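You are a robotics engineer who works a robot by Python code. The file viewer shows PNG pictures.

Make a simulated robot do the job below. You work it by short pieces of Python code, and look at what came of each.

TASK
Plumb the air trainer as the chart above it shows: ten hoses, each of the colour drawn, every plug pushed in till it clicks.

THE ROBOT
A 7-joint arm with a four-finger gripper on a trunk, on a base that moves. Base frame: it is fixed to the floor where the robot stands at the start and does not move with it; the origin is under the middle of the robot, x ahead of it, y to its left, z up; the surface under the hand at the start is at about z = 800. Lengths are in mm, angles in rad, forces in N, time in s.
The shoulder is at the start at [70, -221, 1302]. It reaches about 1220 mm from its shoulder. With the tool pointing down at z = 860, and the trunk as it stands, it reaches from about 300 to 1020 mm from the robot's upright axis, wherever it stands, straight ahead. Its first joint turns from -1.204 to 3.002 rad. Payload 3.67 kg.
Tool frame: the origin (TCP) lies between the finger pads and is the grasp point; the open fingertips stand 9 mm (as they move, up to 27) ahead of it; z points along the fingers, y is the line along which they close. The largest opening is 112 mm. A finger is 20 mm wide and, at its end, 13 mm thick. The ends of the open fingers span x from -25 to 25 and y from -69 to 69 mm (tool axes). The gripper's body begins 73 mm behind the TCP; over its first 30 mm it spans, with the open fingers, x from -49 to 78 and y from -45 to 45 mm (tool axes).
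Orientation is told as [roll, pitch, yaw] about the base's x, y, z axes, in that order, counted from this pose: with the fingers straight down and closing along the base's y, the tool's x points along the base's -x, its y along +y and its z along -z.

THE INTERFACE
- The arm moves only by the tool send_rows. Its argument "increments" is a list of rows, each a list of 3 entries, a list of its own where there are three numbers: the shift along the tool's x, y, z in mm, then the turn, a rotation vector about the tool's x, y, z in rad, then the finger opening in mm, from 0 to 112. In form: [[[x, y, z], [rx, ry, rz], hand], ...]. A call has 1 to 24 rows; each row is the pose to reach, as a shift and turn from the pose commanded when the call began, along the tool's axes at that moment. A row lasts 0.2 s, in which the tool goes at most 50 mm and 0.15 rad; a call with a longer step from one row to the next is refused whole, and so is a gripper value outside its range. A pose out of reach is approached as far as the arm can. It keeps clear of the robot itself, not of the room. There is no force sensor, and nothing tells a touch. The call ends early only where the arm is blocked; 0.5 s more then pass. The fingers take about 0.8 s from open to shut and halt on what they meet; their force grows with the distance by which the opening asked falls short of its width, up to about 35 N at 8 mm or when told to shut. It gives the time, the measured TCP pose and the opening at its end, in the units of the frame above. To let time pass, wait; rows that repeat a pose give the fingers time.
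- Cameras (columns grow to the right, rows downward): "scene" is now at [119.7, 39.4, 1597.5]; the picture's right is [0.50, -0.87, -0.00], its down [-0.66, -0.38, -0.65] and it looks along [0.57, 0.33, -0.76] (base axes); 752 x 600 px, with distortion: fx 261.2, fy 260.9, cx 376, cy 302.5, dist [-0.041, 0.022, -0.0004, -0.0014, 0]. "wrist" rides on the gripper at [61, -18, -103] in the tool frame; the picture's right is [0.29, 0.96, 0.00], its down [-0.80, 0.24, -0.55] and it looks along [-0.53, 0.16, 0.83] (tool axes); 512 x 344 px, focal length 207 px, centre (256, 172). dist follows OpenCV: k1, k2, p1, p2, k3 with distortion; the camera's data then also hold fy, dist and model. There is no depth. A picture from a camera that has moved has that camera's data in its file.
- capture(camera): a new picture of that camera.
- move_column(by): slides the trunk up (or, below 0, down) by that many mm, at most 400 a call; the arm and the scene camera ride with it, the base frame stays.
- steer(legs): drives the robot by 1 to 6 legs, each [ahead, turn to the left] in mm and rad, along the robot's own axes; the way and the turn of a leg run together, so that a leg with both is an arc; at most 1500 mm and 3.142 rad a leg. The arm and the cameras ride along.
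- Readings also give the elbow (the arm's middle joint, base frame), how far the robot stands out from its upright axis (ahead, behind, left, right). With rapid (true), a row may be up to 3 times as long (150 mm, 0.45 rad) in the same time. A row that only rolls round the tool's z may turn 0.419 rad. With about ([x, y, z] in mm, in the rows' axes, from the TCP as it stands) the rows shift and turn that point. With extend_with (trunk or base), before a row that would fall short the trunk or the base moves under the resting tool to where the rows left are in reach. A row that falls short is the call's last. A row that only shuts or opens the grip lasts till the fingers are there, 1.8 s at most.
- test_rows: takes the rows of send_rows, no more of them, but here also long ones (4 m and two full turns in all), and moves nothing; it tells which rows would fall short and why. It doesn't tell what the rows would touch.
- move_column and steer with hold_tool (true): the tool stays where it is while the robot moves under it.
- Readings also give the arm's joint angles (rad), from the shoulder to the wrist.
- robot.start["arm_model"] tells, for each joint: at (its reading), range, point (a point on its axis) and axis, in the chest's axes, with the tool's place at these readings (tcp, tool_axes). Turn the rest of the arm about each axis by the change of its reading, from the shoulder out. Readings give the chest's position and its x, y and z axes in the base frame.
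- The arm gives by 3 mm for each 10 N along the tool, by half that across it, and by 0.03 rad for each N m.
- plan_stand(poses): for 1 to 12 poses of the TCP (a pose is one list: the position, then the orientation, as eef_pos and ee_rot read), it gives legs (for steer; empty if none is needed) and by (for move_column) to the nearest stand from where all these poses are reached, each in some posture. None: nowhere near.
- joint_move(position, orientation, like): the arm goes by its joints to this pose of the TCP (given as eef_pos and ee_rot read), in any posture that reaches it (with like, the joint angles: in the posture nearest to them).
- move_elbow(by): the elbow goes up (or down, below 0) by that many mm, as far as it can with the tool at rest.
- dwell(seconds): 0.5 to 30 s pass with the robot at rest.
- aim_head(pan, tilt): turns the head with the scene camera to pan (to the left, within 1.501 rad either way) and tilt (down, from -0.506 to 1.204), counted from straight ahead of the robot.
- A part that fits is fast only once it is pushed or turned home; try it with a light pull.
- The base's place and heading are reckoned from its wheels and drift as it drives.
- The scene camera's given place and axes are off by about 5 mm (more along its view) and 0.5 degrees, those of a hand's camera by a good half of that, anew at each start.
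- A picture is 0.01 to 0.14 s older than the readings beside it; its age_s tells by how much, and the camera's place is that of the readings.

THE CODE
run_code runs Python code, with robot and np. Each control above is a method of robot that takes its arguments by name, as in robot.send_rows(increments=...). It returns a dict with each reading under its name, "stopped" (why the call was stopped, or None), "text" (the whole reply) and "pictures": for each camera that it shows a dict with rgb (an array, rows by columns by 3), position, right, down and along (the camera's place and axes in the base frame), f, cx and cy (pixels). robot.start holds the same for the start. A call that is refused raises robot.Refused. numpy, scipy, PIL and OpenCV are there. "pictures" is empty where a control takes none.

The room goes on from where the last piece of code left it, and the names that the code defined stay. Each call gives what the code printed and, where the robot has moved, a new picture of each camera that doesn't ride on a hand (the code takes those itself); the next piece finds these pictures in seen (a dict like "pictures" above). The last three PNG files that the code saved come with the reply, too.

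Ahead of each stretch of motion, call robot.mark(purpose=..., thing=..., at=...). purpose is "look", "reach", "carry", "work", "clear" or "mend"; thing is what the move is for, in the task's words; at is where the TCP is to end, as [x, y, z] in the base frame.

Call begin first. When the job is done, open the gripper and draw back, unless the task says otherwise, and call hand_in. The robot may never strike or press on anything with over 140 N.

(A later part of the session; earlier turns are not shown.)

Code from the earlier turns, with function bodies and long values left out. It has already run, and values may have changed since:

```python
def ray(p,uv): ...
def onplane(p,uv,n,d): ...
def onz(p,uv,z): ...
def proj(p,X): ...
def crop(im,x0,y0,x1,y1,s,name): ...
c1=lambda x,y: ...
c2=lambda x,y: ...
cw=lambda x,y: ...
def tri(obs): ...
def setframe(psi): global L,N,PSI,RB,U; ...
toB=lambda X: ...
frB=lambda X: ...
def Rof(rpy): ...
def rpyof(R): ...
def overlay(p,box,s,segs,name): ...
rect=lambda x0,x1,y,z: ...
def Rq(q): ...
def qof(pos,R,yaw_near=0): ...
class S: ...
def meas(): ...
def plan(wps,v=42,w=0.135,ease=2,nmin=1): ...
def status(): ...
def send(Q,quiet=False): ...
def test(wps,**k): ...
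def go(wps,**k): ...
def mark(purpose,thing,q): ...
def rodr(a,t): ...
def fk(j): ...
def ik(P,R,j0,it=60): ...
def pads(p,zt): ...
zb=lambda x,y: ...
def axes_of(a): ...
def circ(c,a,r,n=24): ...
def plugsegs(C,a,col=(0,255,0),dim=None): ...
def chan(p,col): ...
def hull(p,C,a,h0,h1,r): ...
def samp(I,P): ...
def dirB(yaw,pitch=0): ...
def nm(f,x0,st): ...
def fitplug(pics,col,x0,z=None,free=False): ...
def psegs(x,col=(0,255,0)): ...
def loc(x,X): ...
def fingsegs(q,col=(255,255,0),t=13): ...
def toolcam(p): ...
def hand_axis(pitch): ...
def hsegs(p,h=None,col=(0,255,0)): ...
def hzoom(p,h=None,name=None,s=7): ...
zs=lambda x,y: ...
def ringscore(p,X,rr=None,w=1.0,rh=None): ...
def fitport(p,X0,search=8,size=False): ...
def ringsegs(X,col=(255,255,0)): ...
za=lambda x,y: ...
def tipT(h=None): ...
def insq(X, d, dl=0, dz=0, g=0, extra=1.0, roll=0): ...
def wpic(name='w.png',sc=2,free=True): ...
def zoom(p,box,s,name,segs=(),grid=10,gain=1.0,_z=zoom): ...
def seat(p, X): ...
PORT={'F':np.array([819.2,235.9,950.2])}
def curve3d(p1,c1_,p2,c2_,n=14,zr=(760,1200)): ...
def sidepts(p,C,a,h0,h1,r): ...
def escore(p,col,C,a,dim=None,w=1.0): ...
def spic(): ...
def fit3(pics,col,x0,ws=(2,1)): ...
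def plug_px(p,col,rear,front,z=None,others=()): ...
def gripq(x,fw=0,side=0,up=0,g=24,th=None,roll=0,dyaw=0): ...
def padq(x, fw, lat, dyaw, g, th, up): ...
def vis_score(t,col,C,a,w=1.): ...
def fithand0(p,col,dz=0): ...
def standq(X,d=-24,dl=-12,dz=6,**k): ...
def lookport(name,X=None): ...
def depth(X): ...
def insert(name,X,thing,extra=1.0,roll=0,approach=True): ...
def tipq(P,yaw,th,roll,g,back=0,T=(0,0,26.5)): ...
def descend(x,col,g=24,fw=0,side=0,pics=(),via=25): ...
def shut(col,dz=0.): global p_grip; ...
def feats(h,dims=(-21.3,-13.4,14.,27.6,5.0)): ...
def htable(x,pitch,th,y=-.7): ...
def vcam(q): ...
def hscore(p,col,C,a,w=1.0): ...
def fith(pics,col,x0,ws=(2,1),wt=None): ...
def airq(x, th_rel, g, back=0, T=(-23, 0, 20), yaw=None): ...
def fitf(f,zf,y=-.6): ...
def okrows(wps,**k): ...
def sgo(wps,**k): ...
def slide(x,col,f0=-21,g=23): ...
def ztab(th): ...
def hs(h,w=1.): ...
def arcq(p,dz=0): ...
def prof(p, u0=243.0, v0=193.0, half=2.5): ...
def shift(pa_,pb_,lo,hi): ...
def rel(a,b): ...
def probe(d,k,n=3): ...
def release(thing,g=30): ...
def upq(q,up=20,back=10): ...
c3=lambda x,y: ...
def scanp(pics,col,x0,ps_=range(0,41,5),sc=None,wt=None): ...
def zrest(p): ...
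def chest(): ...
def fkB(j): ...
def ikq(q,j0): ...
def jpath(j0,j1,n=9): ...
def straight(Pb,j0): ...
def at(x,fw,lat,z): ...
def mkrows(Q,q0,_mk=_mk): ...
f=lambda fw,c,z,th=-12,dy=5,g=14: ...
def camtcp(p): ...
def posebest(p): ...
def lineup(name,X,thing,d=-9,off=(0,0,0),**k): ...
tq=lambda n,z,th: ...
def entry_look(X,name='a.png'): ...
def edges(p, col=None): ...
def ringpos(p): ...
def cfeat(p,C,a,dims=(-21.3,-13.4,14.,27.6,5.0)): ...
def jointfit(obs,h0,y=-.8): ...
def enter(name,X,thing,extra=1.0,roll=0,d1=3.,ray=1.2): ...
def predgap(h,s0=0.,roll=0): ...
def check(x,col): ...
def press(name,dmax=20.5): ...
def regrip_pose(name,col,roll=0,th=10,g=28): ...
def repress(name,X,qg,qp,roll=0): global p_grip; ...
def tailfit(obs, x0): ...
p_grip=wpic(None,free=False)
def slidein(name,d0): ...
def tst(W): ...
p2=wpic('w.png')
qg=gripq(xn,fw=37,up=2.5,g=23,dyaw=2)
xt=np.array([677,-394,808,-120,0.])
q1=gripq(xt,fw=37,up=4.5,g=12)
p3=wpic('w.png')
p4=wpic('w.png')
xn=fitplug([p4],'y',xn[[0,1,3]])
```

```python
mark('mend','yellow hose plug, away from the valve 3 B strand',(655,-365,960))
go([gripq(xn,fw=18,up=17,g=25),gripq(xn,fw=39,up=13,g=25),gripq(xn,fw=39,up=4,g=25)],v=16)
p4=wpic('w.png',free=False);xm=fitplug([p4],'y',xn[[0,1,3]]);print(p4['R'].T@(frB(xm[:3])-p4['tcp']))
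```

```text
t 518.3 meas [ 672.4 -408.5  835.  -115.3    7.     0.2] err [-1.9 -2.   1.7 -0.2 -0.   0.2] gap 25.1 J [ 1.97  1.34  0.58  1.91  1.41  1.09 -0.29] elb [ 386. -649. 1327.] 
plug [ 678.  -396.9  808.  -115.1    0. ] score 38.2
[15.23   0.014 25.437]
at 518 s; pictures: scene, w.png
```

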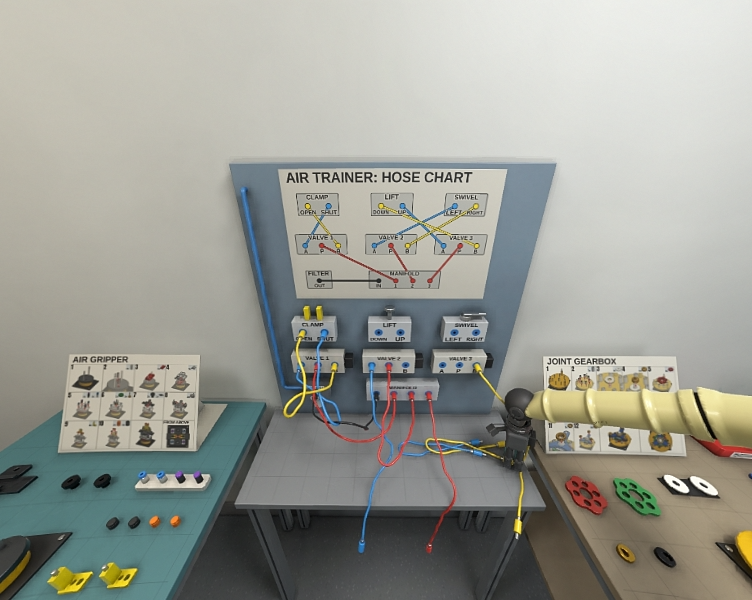

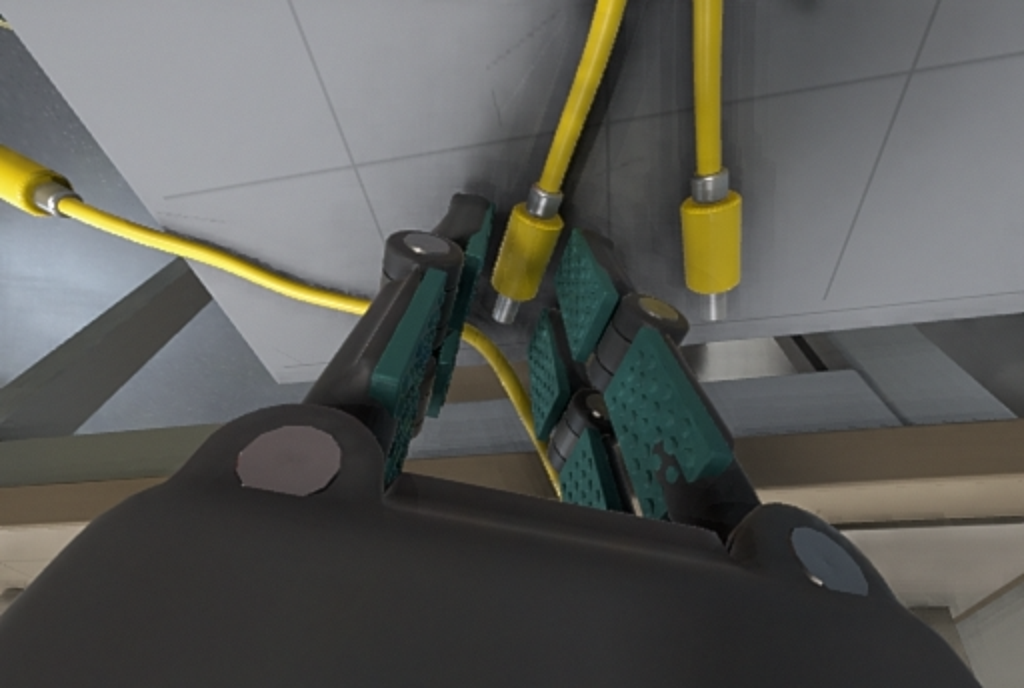

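```python
send([np.r_[S.q[:6],10]],quiet=True);print(S.r['finger_gap'])
go([(672,-402,880,-118,7,0,10),(655,-368,965,-128,7,0,10)],v=26)
p4=wpic('w.png')
```

```text
15.8
t 521.4 meas [ 655.8 -367.6  965.4 -128.1    7.1   -0.1] err [ 0.8  0.4  0.4 -0.1  0.1 -0.1] gap 15.8 J [ 2.2   1.43  0.65  2.06  1.5   1.39 -0.04] elb [ 346. -668. 1334.]
at 522 s; pictures: scene, w.png
```

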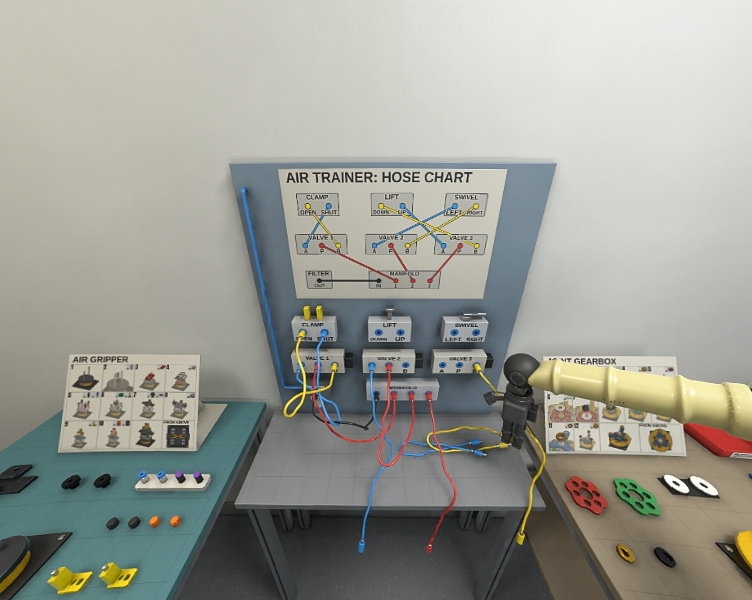

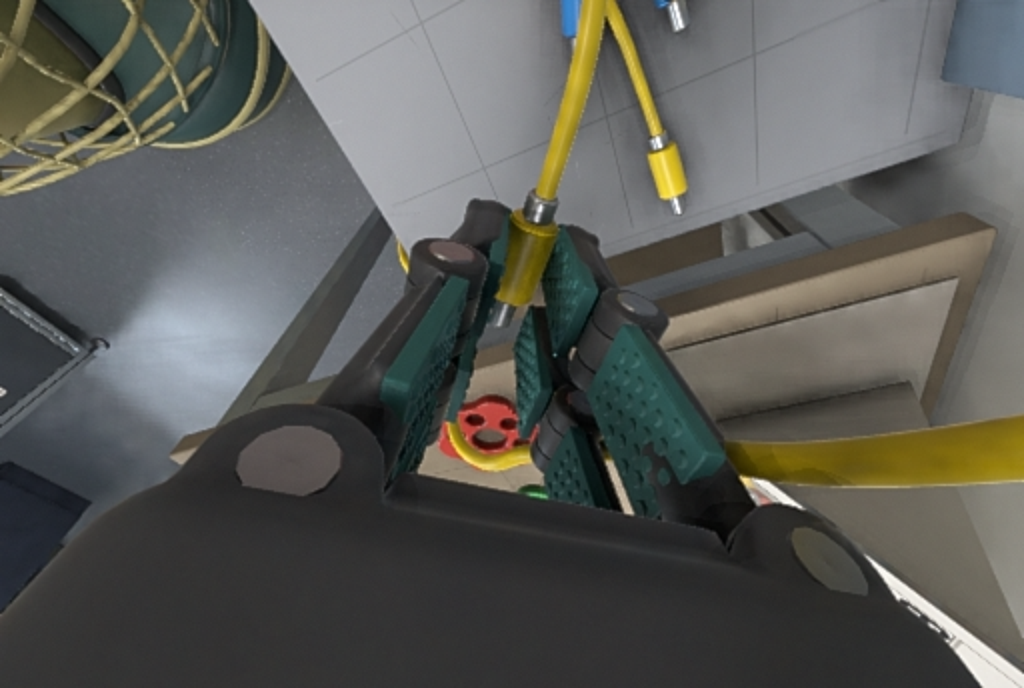

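```python
xt=np.array([607,-282,808,-148,0.])
qd=gripq(xt,fw=39,up=6,g=10)
mark('mend','yellow hose plug, away from the valve 3 B strand',qd)
sgo([(640,-300,955,-138,7,0,10),(606,-283,890,-146,7,0,10),qd],v=28)
p4=wpic('w.png')
```

```text
t 525.5 meas [ 598.8 -288.4  835.5 -148.     7.1   -0.3] err [ 1.3 -0.4  0.2 -0.   0.1 -0.3] gap 15.8 J [1.91 1.24 0.61 2.1  1.4  1.07 0.55] elb [ 429. -614. 1339.]
at 525 s; pictures: scene, w.png
```

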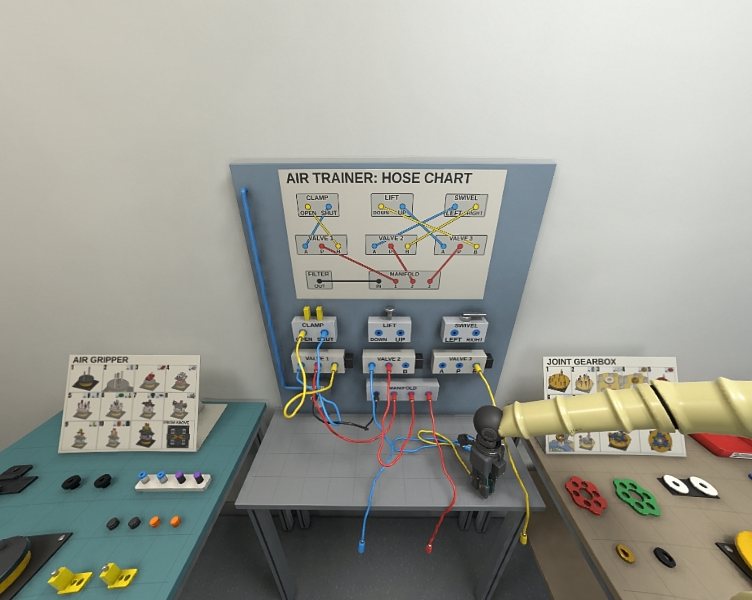

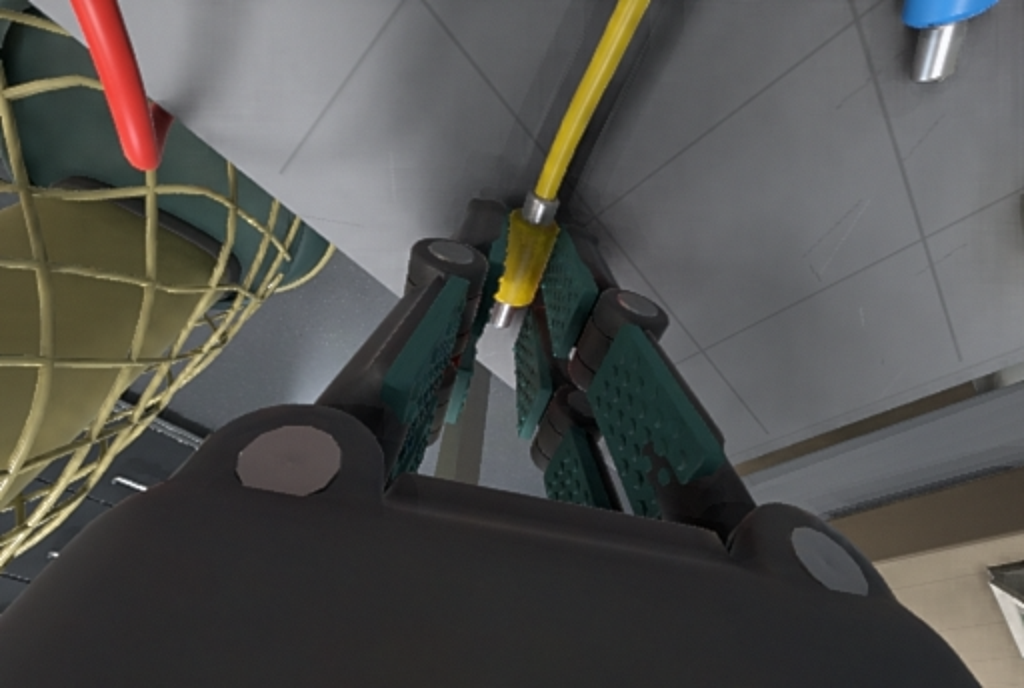

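```python
xn=np.array([608.5,-282,808,-148,0.])
mark('reach','yellow hose plug',gripq(xn))
send([gripq(xn,fw=39,up=5,g=24)],quiet=True)
go([gripq(xn,fw=18,up=3,g=24),gripq(xn,fw=0,up=0,g=24)],v=18)
x2,t=check(xn,'y')
```

```text
t 528.2 meas [ 632.4 -266.9  831.4 -148.     7.3    0.1] err [0.3 0.3 2.1 0.  0.3 0.1] gap 24.1 J [1.86 1.15 0.65 2.03 1.45 1.04 0.55] elb [ 468. -584. 1341.] 
plug [ 611.6 -279.7  808.  -139.8    0. ] score 24.1
in tool [-21.4   0.1  26.7] dyaw 8.2
at 528 s; pictures: scene, w.png, a.png
```

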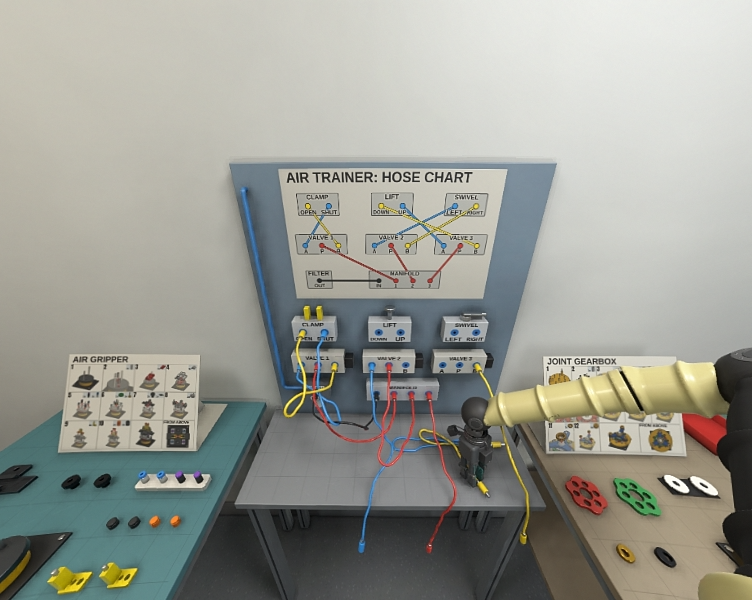

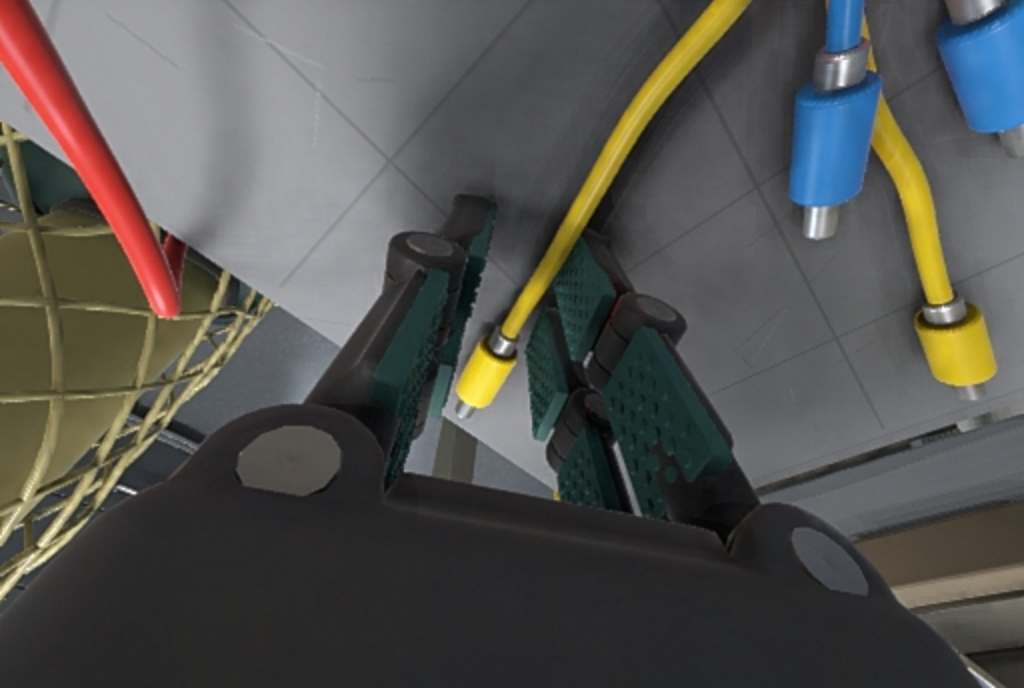

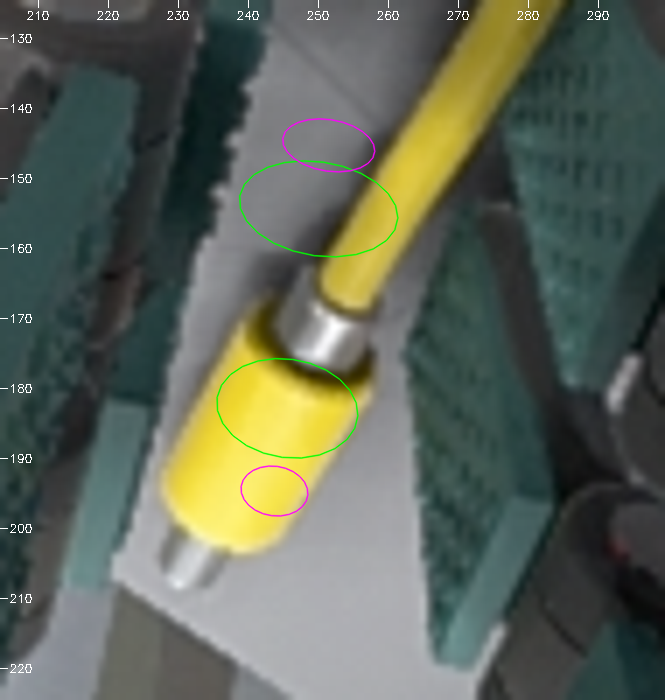

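```python
pc=S.pics[-1]
xn=fitplug([pc],'y',np.r_[toB(onz(pc,(243,186),808))[:2],-153]);print(pc['R'].T@(frB(xn[:3])-pc['tcp']))
x_=scanp([pc],'y',xn,ps_=(-10,-5,0,5,10))
q=gripq(xn,up=0,g=24)
send([(np.r_[S.q,24]+q)/2+[0,0,2.5,0,0,0,0],q+[0,0,1,0,0,0,0],q])
x2,t=check(xn,'y')
```

```text
plug [ 598.  -289.   808.  -155.2    0. ] score 77.2
[-37.656   0.748  28.756]
[ 597.6 -288.5  810.2 -152.5  -10. ] 67.7
[ 597.4 -289.   809.1 -153.8   -5. ] 65.1
[ 597.4 -289.3  808.  -155.5    0. ] 62.7
[ 599.5 -288.   809.1 -156.9    5. ] 61.4
[ 601.  -287.   810.2 -158.5   10. ] 60.7
t 529.3 meas [ 623.7 -277.2  830.  -154.9    7.1    0.1] err [0.5 0.1 0.7 0.2 0.1 0.1] gap 23.8 J [1.87 1.18 0.64 2.05 1.45 1.04 0.65] elb [ 453. -599. 1340.] 
plug [ 595.  -293.7  808.  -156.5    0. ] score 71.5
in tool [-30.1   2.6  26.3] dyaw -1.6
at 529 s; pictures: scene, w.png, a.png
```

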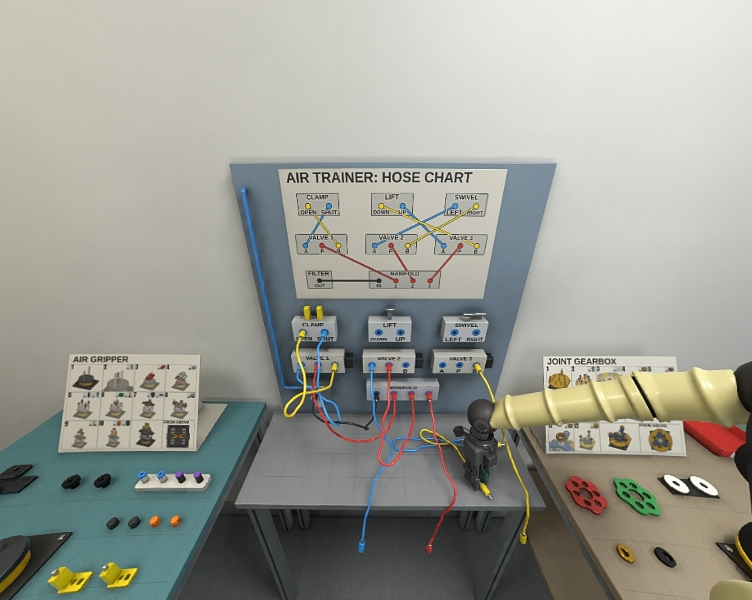

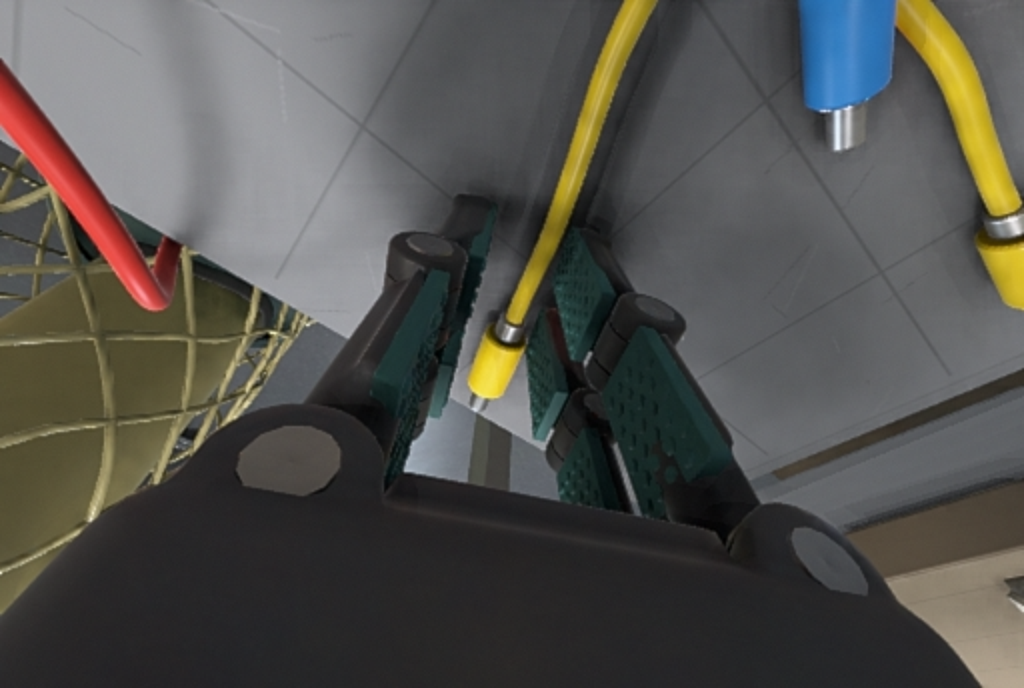

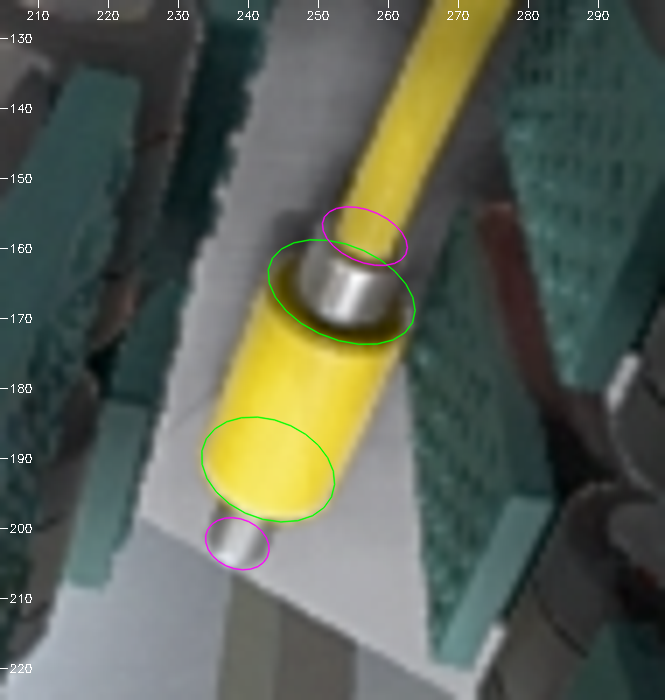

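```python
q=gripq(x2,fw=0.5,side=-.5,up=-.3,g=24)
send([q+[0,0,.8,0,0,0,0],q]);x2,t=check(x2,'y')
```

```text
t 529.8 meas [ 619.8 -284.   828.8 -156.4    7.2   -0.1] err [-0.  -1.7 -0.2  0.1  0.2 -0.1] gap 23.9 J [1.88 1.2  0.64 2.05 1.44 1.05 0.66] elb [ 446. -604. 1336.] 
plug [ 594.3 -294.   808.  -156.2    0. ] score 69.9
in tool [-24.2  -0.2  24.8] dyaw 0.1
at 530 s; pictures: scene, w.png, a.png
```

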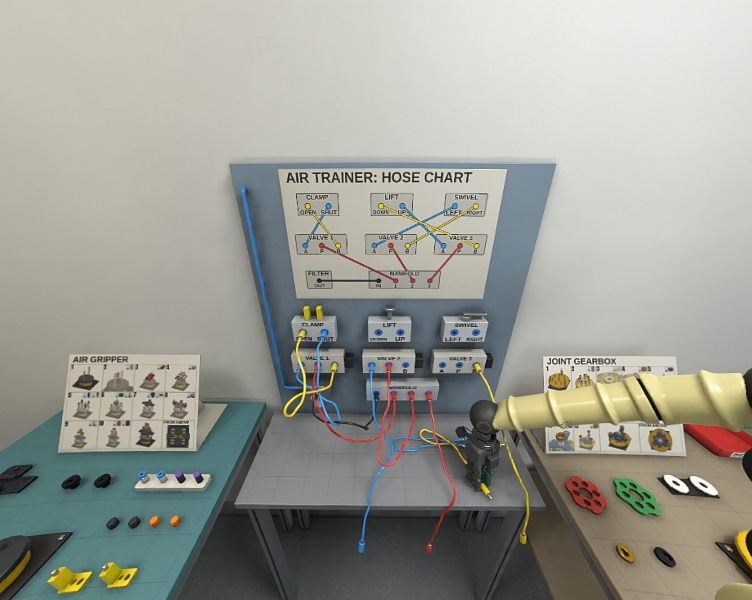

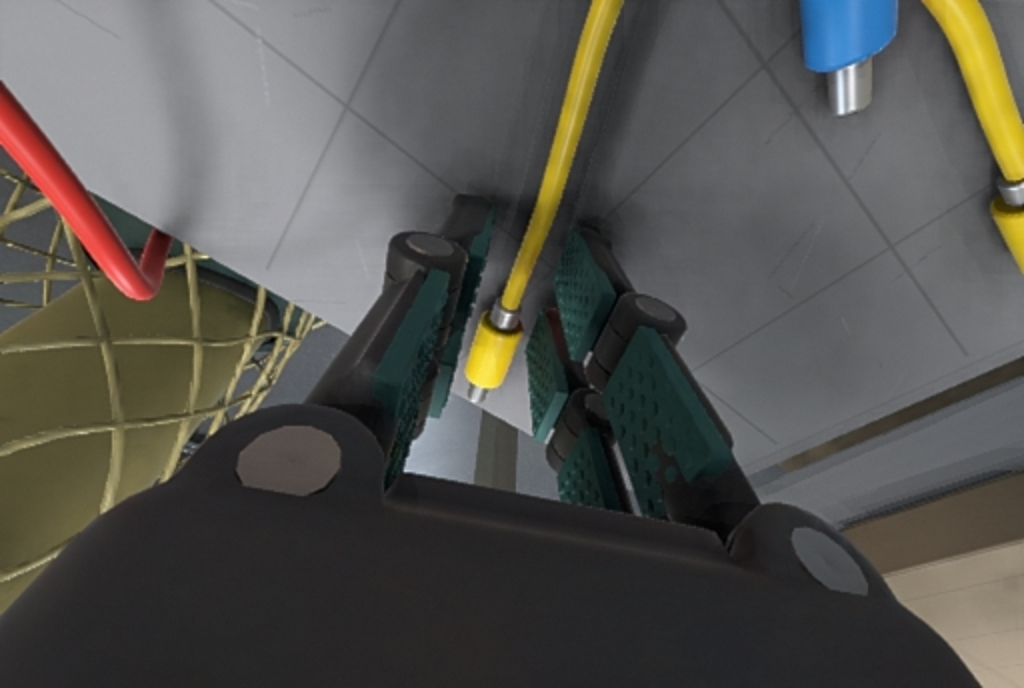

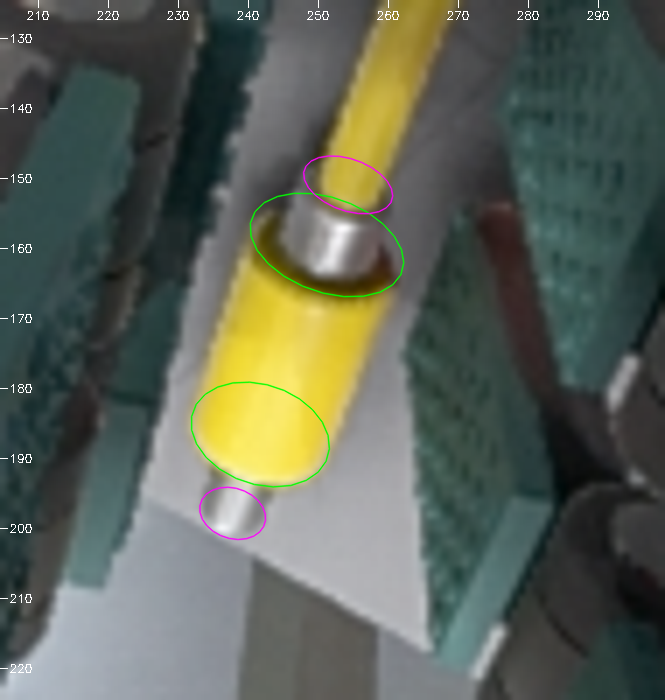

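```python
shut('y');print(S.hand.round(1),S.r['finger_gap'])
zoom(p_grip,(220,140,280,215),11,'b.png',gain=1.2);
ps=spic();zoom(ps,(380,380,550,560),6,'s.png',gain=1.2);
```

```text
t 530.3 meas [ 619.8 -283.7  828.3 -156.5    7.     0. ] err [-0.  -1.4 -0.7  0.   0.   0. ] gap 15.9 J [1.88 1.2  0.64 2.05 1.44 1.04 0.67] elb [ 444. -603. 1336.] 
in hand [-24.6  -0.8  24.6   7.1] 63.0
[-24.6  -0.8  24.6   7.1] 15.9
at 530 s; pictures: scene, a.png, b.png, s.png
```

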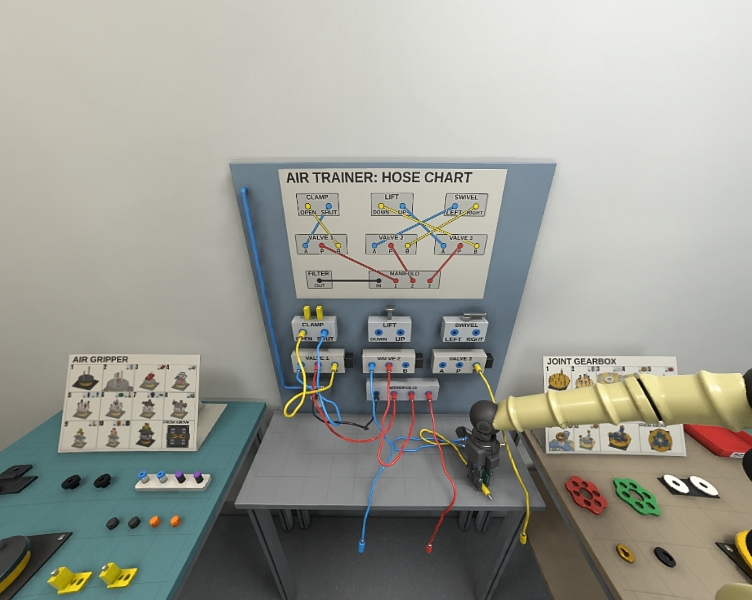

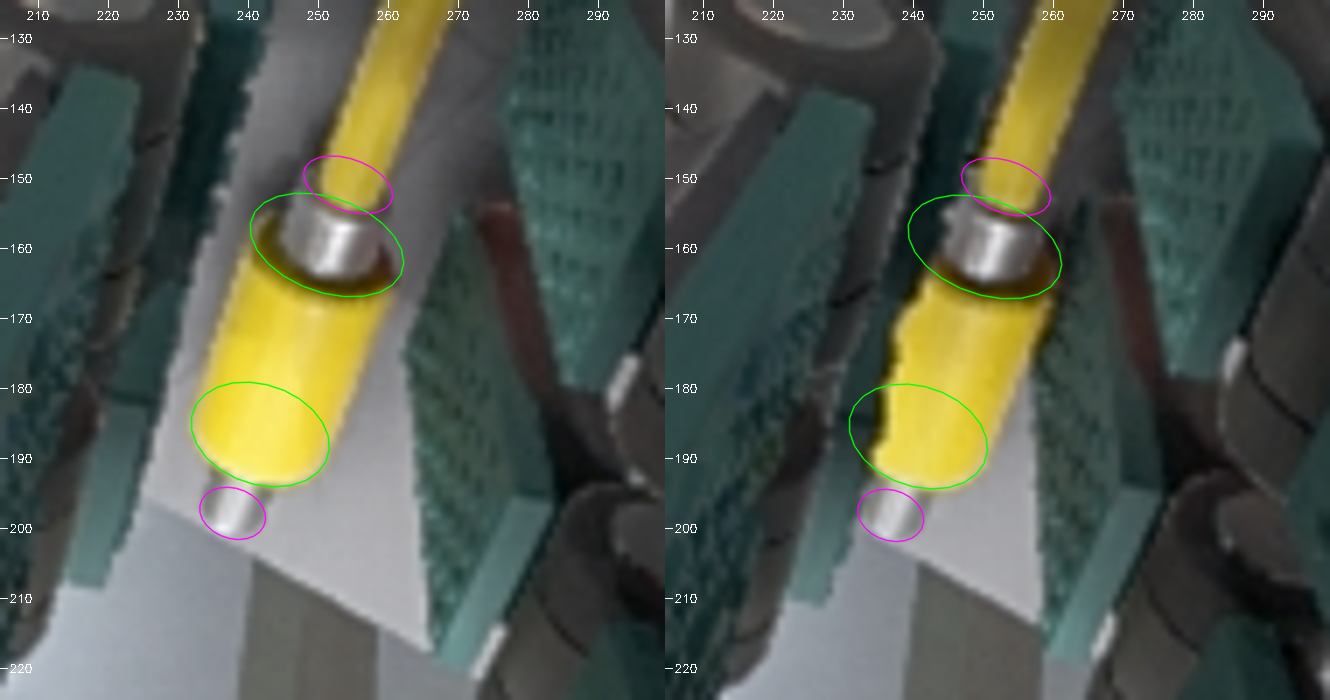

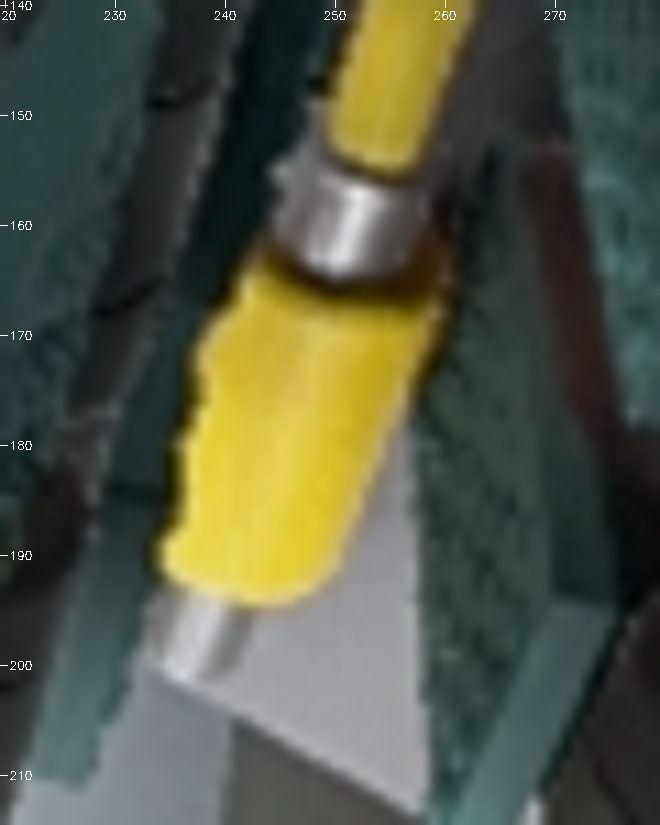

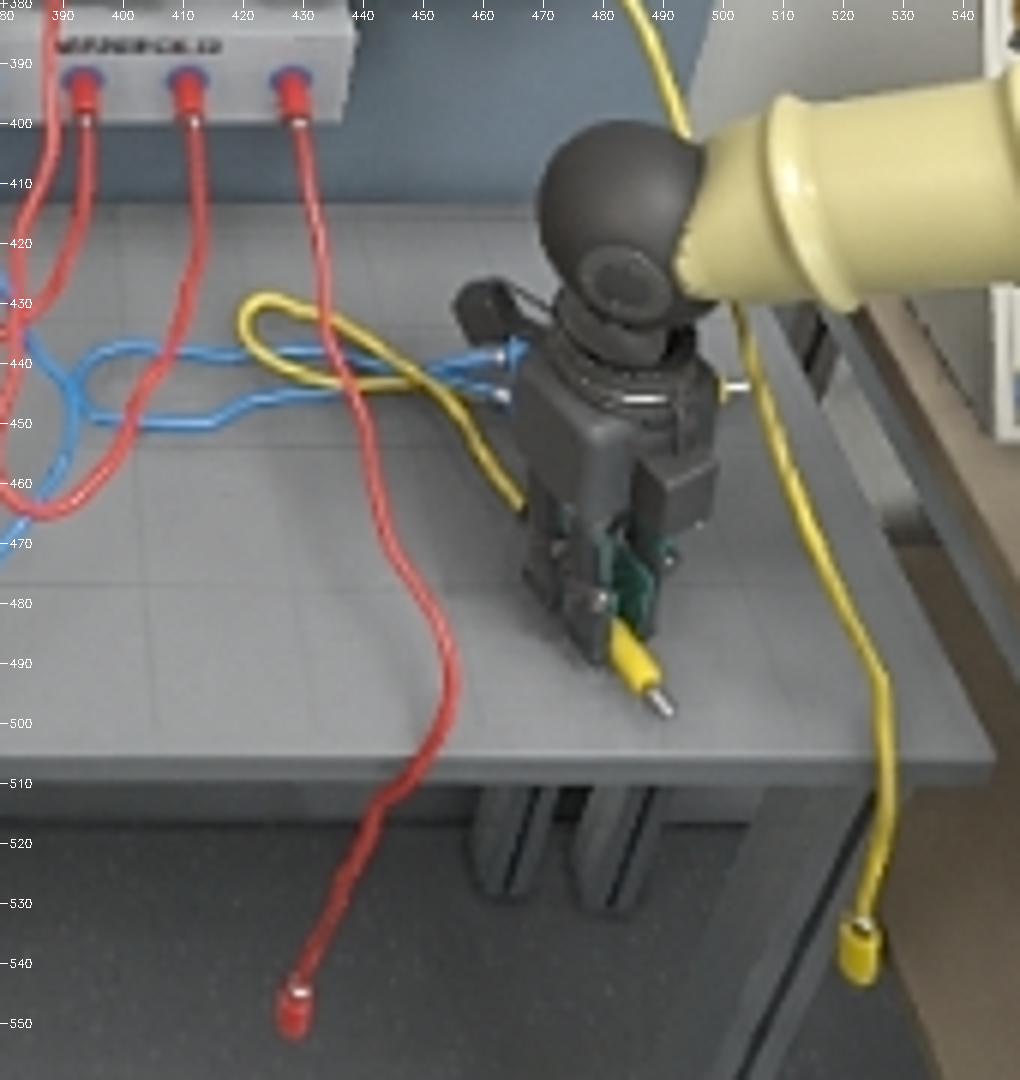

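```python
fitf([155.8,165.0,168.2,194.4,201.3],ztab(p_grip['q'][4]))
W=[(621,-280,870,-155,7,0,0),(635,-258,980,-145,8,0,0),(680,-235,1120,-130,12,0,0),(720,-228,1260,-110,19,0,0),(735,-225,1430,-60,38,0,0)]
mark('carry','yellow hose, drawn out of the heap',W[-1])
sgo(W,v=36)
ps=spic();zoom(ps,(340,250,560,560),4,'s.png',gain=1.2);pw=wpic('w.png')
```

```text
hand [-24.5  -0.6  24.6   7.1] [ 0.1 -0.5  0.4 -0.2  0.2] tip [-52.3  -0.6  28. ]
t 535.0 meas [ 736.9 -224.2 1430.   -60.1   38.2   -0.4] err [ 1.9  0.8  0.  -0.1  0.2 -0.4] gap 15.9 J [ 2.68  0.83  0.78  1.93  1.65  1.82 -1.11] elb [ 399. -503. 1621.]
at 537 s; pictures: scene, s.png, w.png
```

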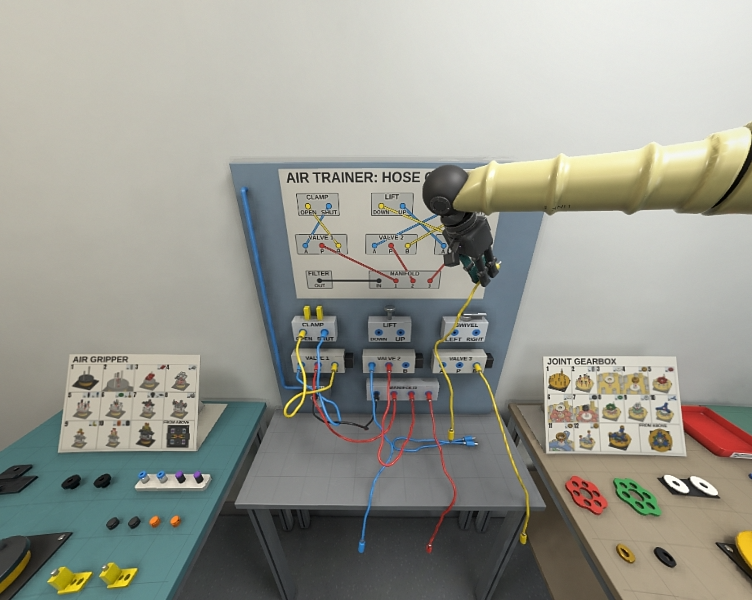

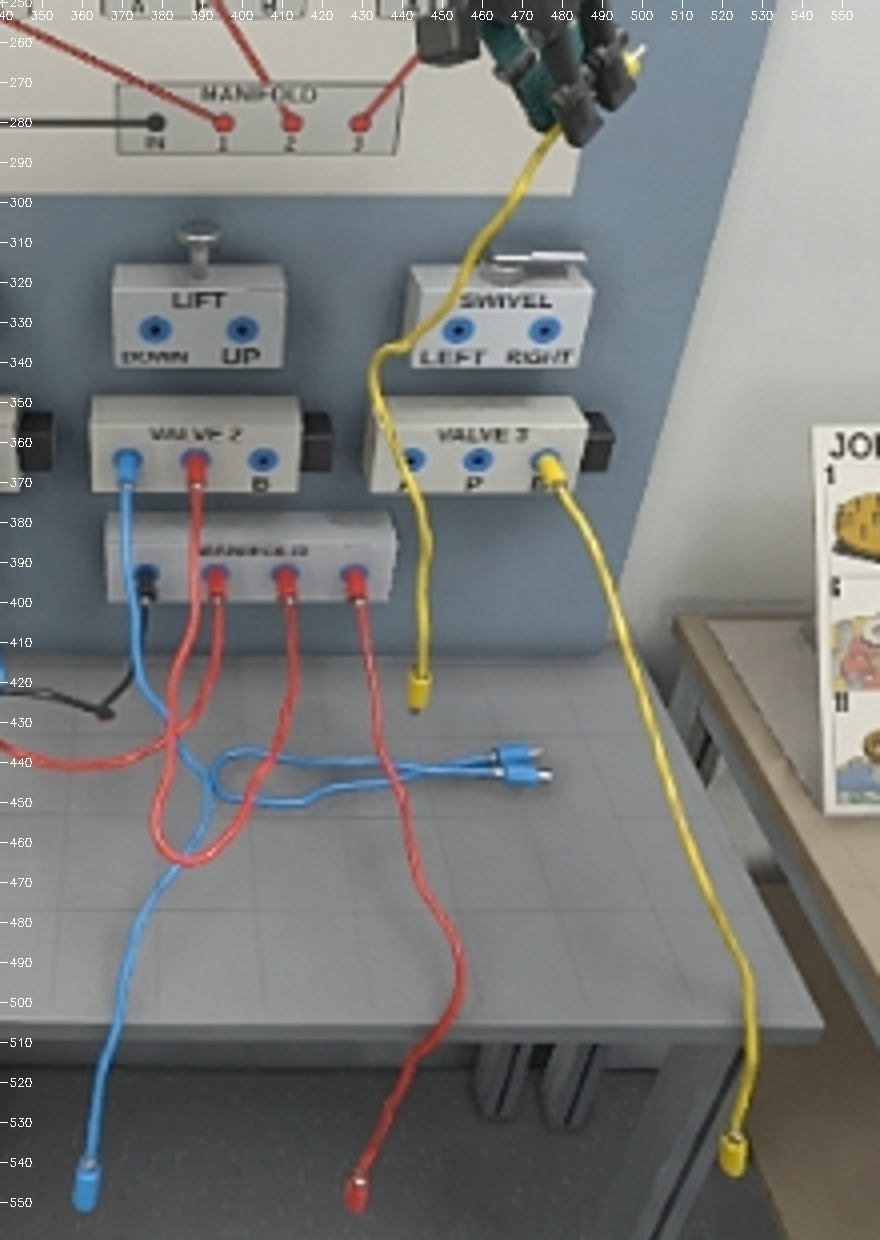

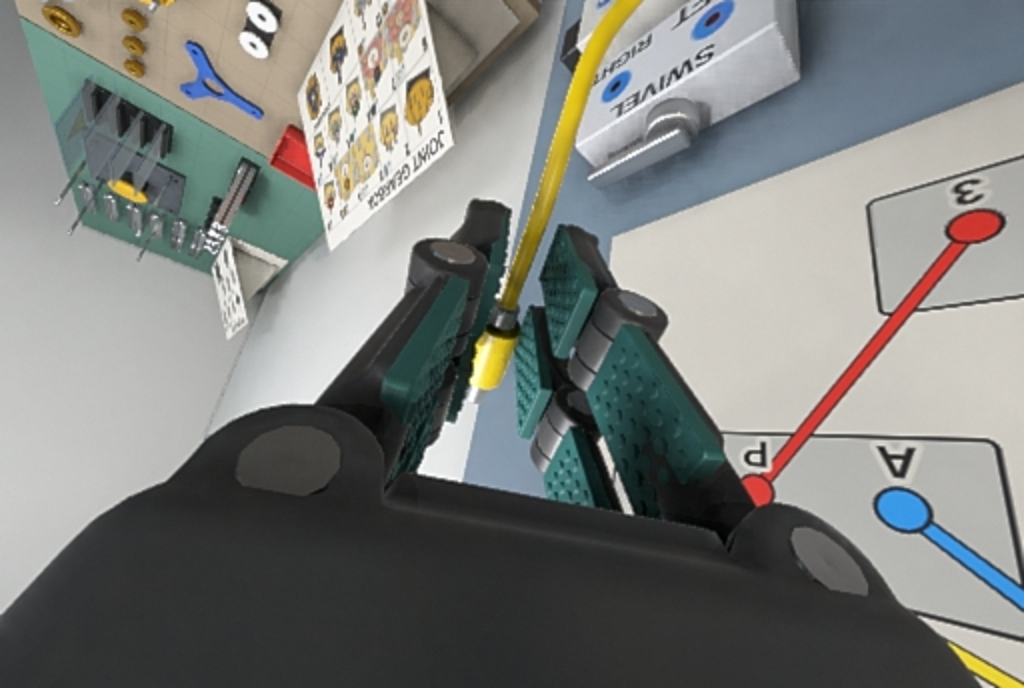

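```python
X=PORT['2B'];qs=standq(X,dl=-9,dz=4,extra=.5,roll=0)
W=[(650,-232,1425,-35,35,0,0),(575,-195,1400,-14,26,0,0),(552,-95,1340,-3,18,0,0),(555,-52,1230,0,12,0,0),(600,-55,1130,0,9,0,0),(695,-82,1104,0,8,0,0),qs]
mark('carry','yellow hose plug to valve 2 B',qs)
sgo(W,v=36)
p,X2,X3=lookport('2B')
```

```text
t 542.9 meas [ 741.2  -79.1 1098.4    0.2    7.5    0.1] err [-0.3 -0.7 -1.5 -0.1 -0.1  0.1] gap 15.9 J [ 2.15  0.88  0.87  2.    1.68  1.18 -1.89] elb [ 519. -488. 1475.] 
2B prior [ 821.1  -69.7 1075. ] on face [ 821.1  -69.9 1076.7] on row [ 823.3  -69.6 1075. ] score 95
hand shift [ 0.6 -0.2 -2. ] 28
at 544 s; pictures: scene, w.png, a.png
```

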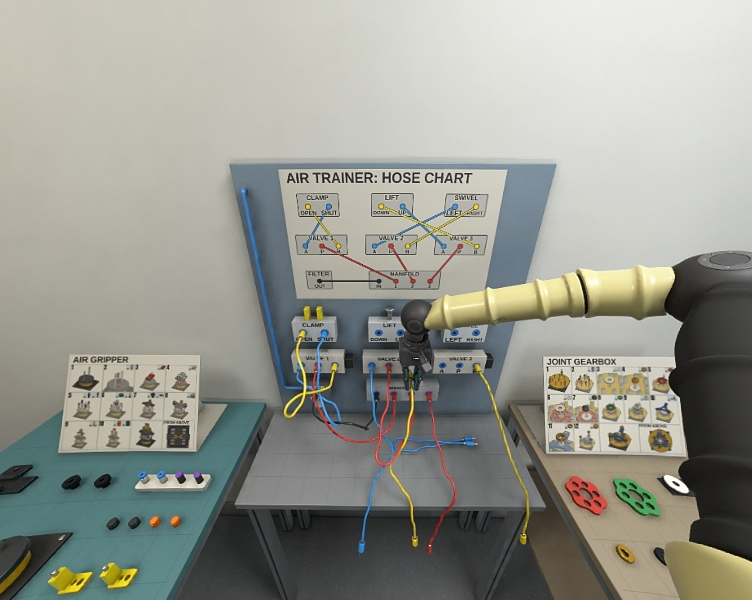

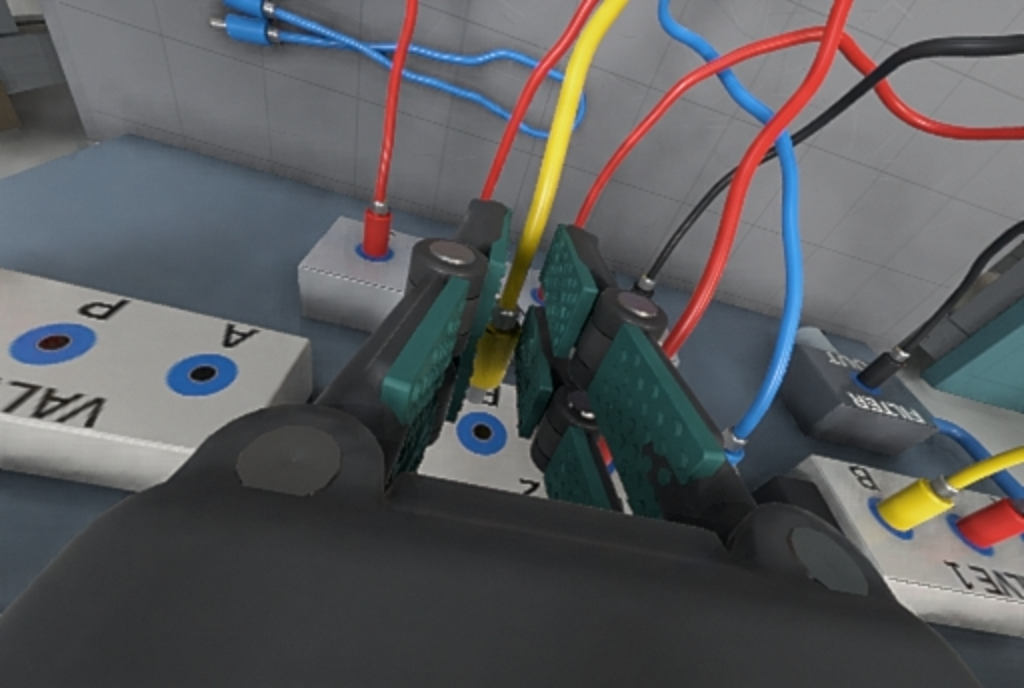

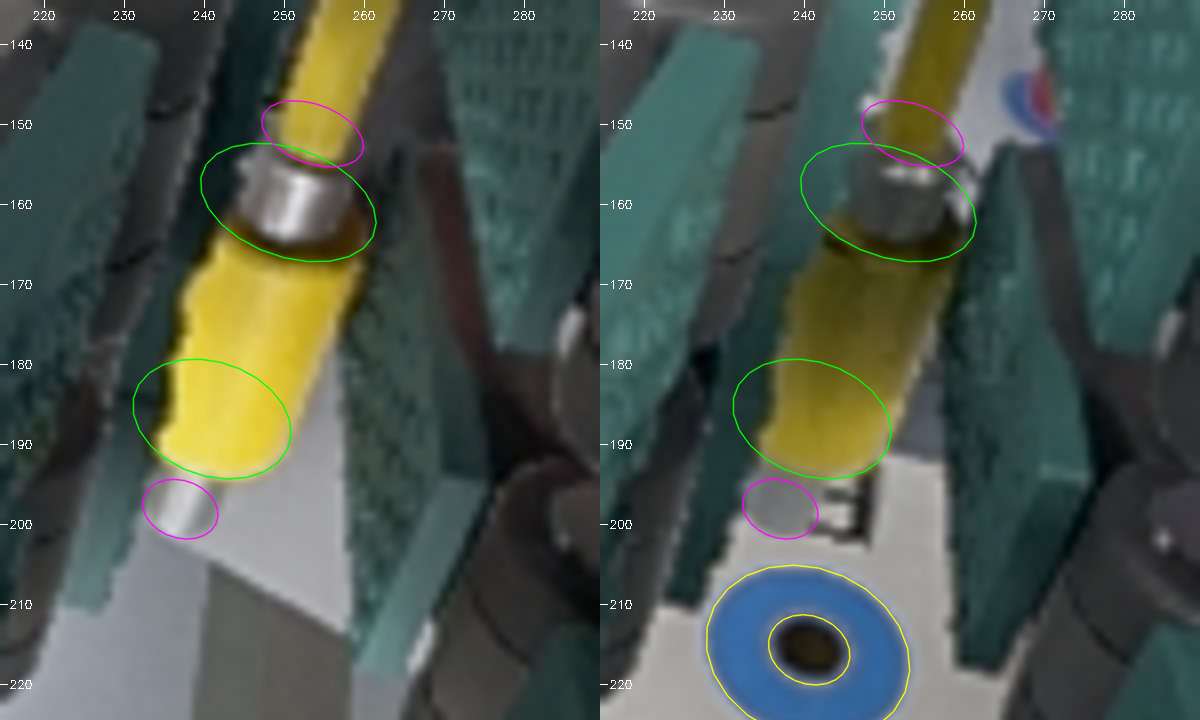

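```python
X=np.array([823.0,-69.7,1075.0])
enter('2B',X,'yellow hose plug into valve 2 B',extra=.5,roll=0,d1=3.5,ray=.6);
```

```text
ring on axis at depth 3.4 miss px [ 0. -0.] score 15 seat (np.float64(3.5), np.float64(41.9)) arm depth [3.3 0.5 0.1] cam [ 1.9 -0.1 -0.1] tilt err -0.31
at 546 s; pictures: scene, a.png
```

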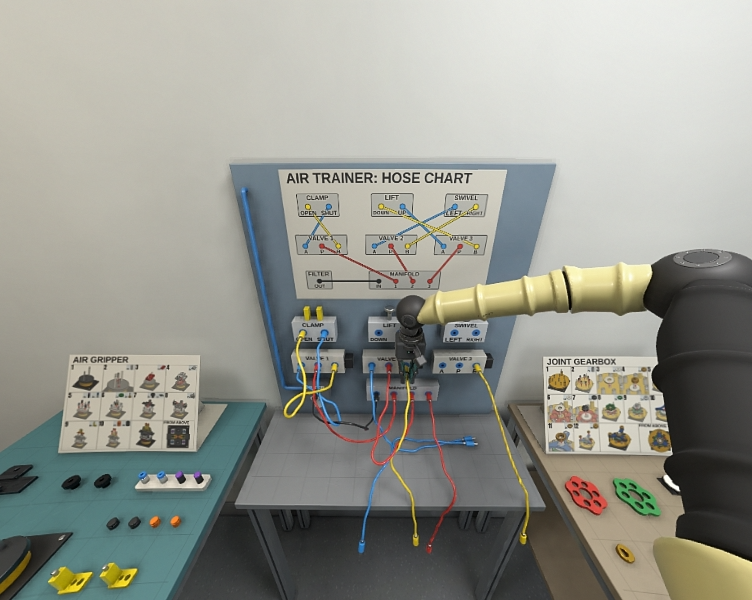

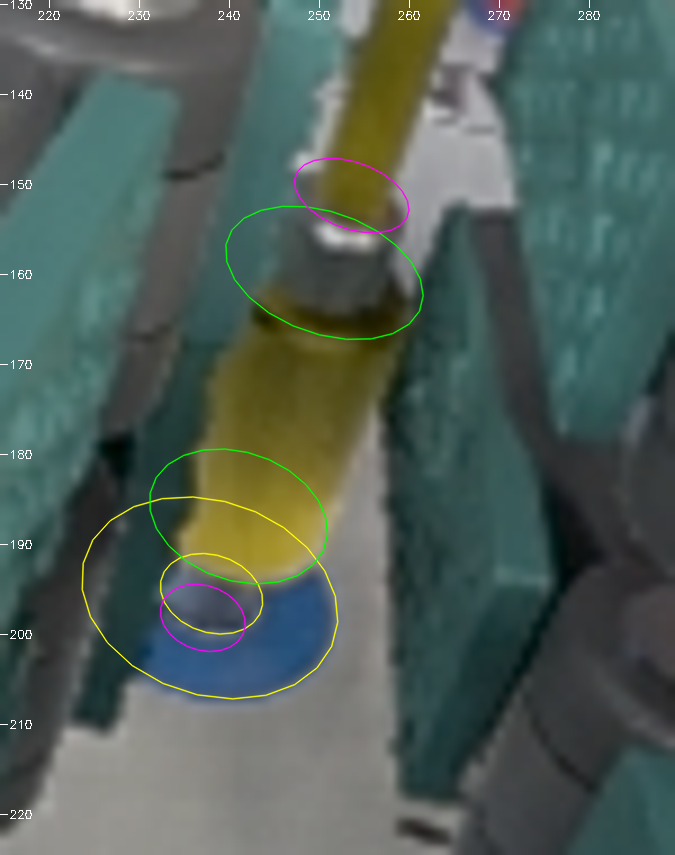

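```python
r=slidein('2B',3.5);print(r)
```

```text
seat 3.5 -> 6.0 arm [ 5.5 -0.1 -0.8] tilt err -0.36
pressed: tip at [12.1  0.9 -0.7] seat 13.2 edges [ 6.75 11.99  5.23] tilt err -1.2
pulled to 10.4 : tip at [12.3  0.5  0.4] edges [ 6.68 12.42  5.75] moved px 0.52
HOLDS port est [ 822.7  -69.  1074.9]
True
at 550 s; pictures: scene, a.png
```

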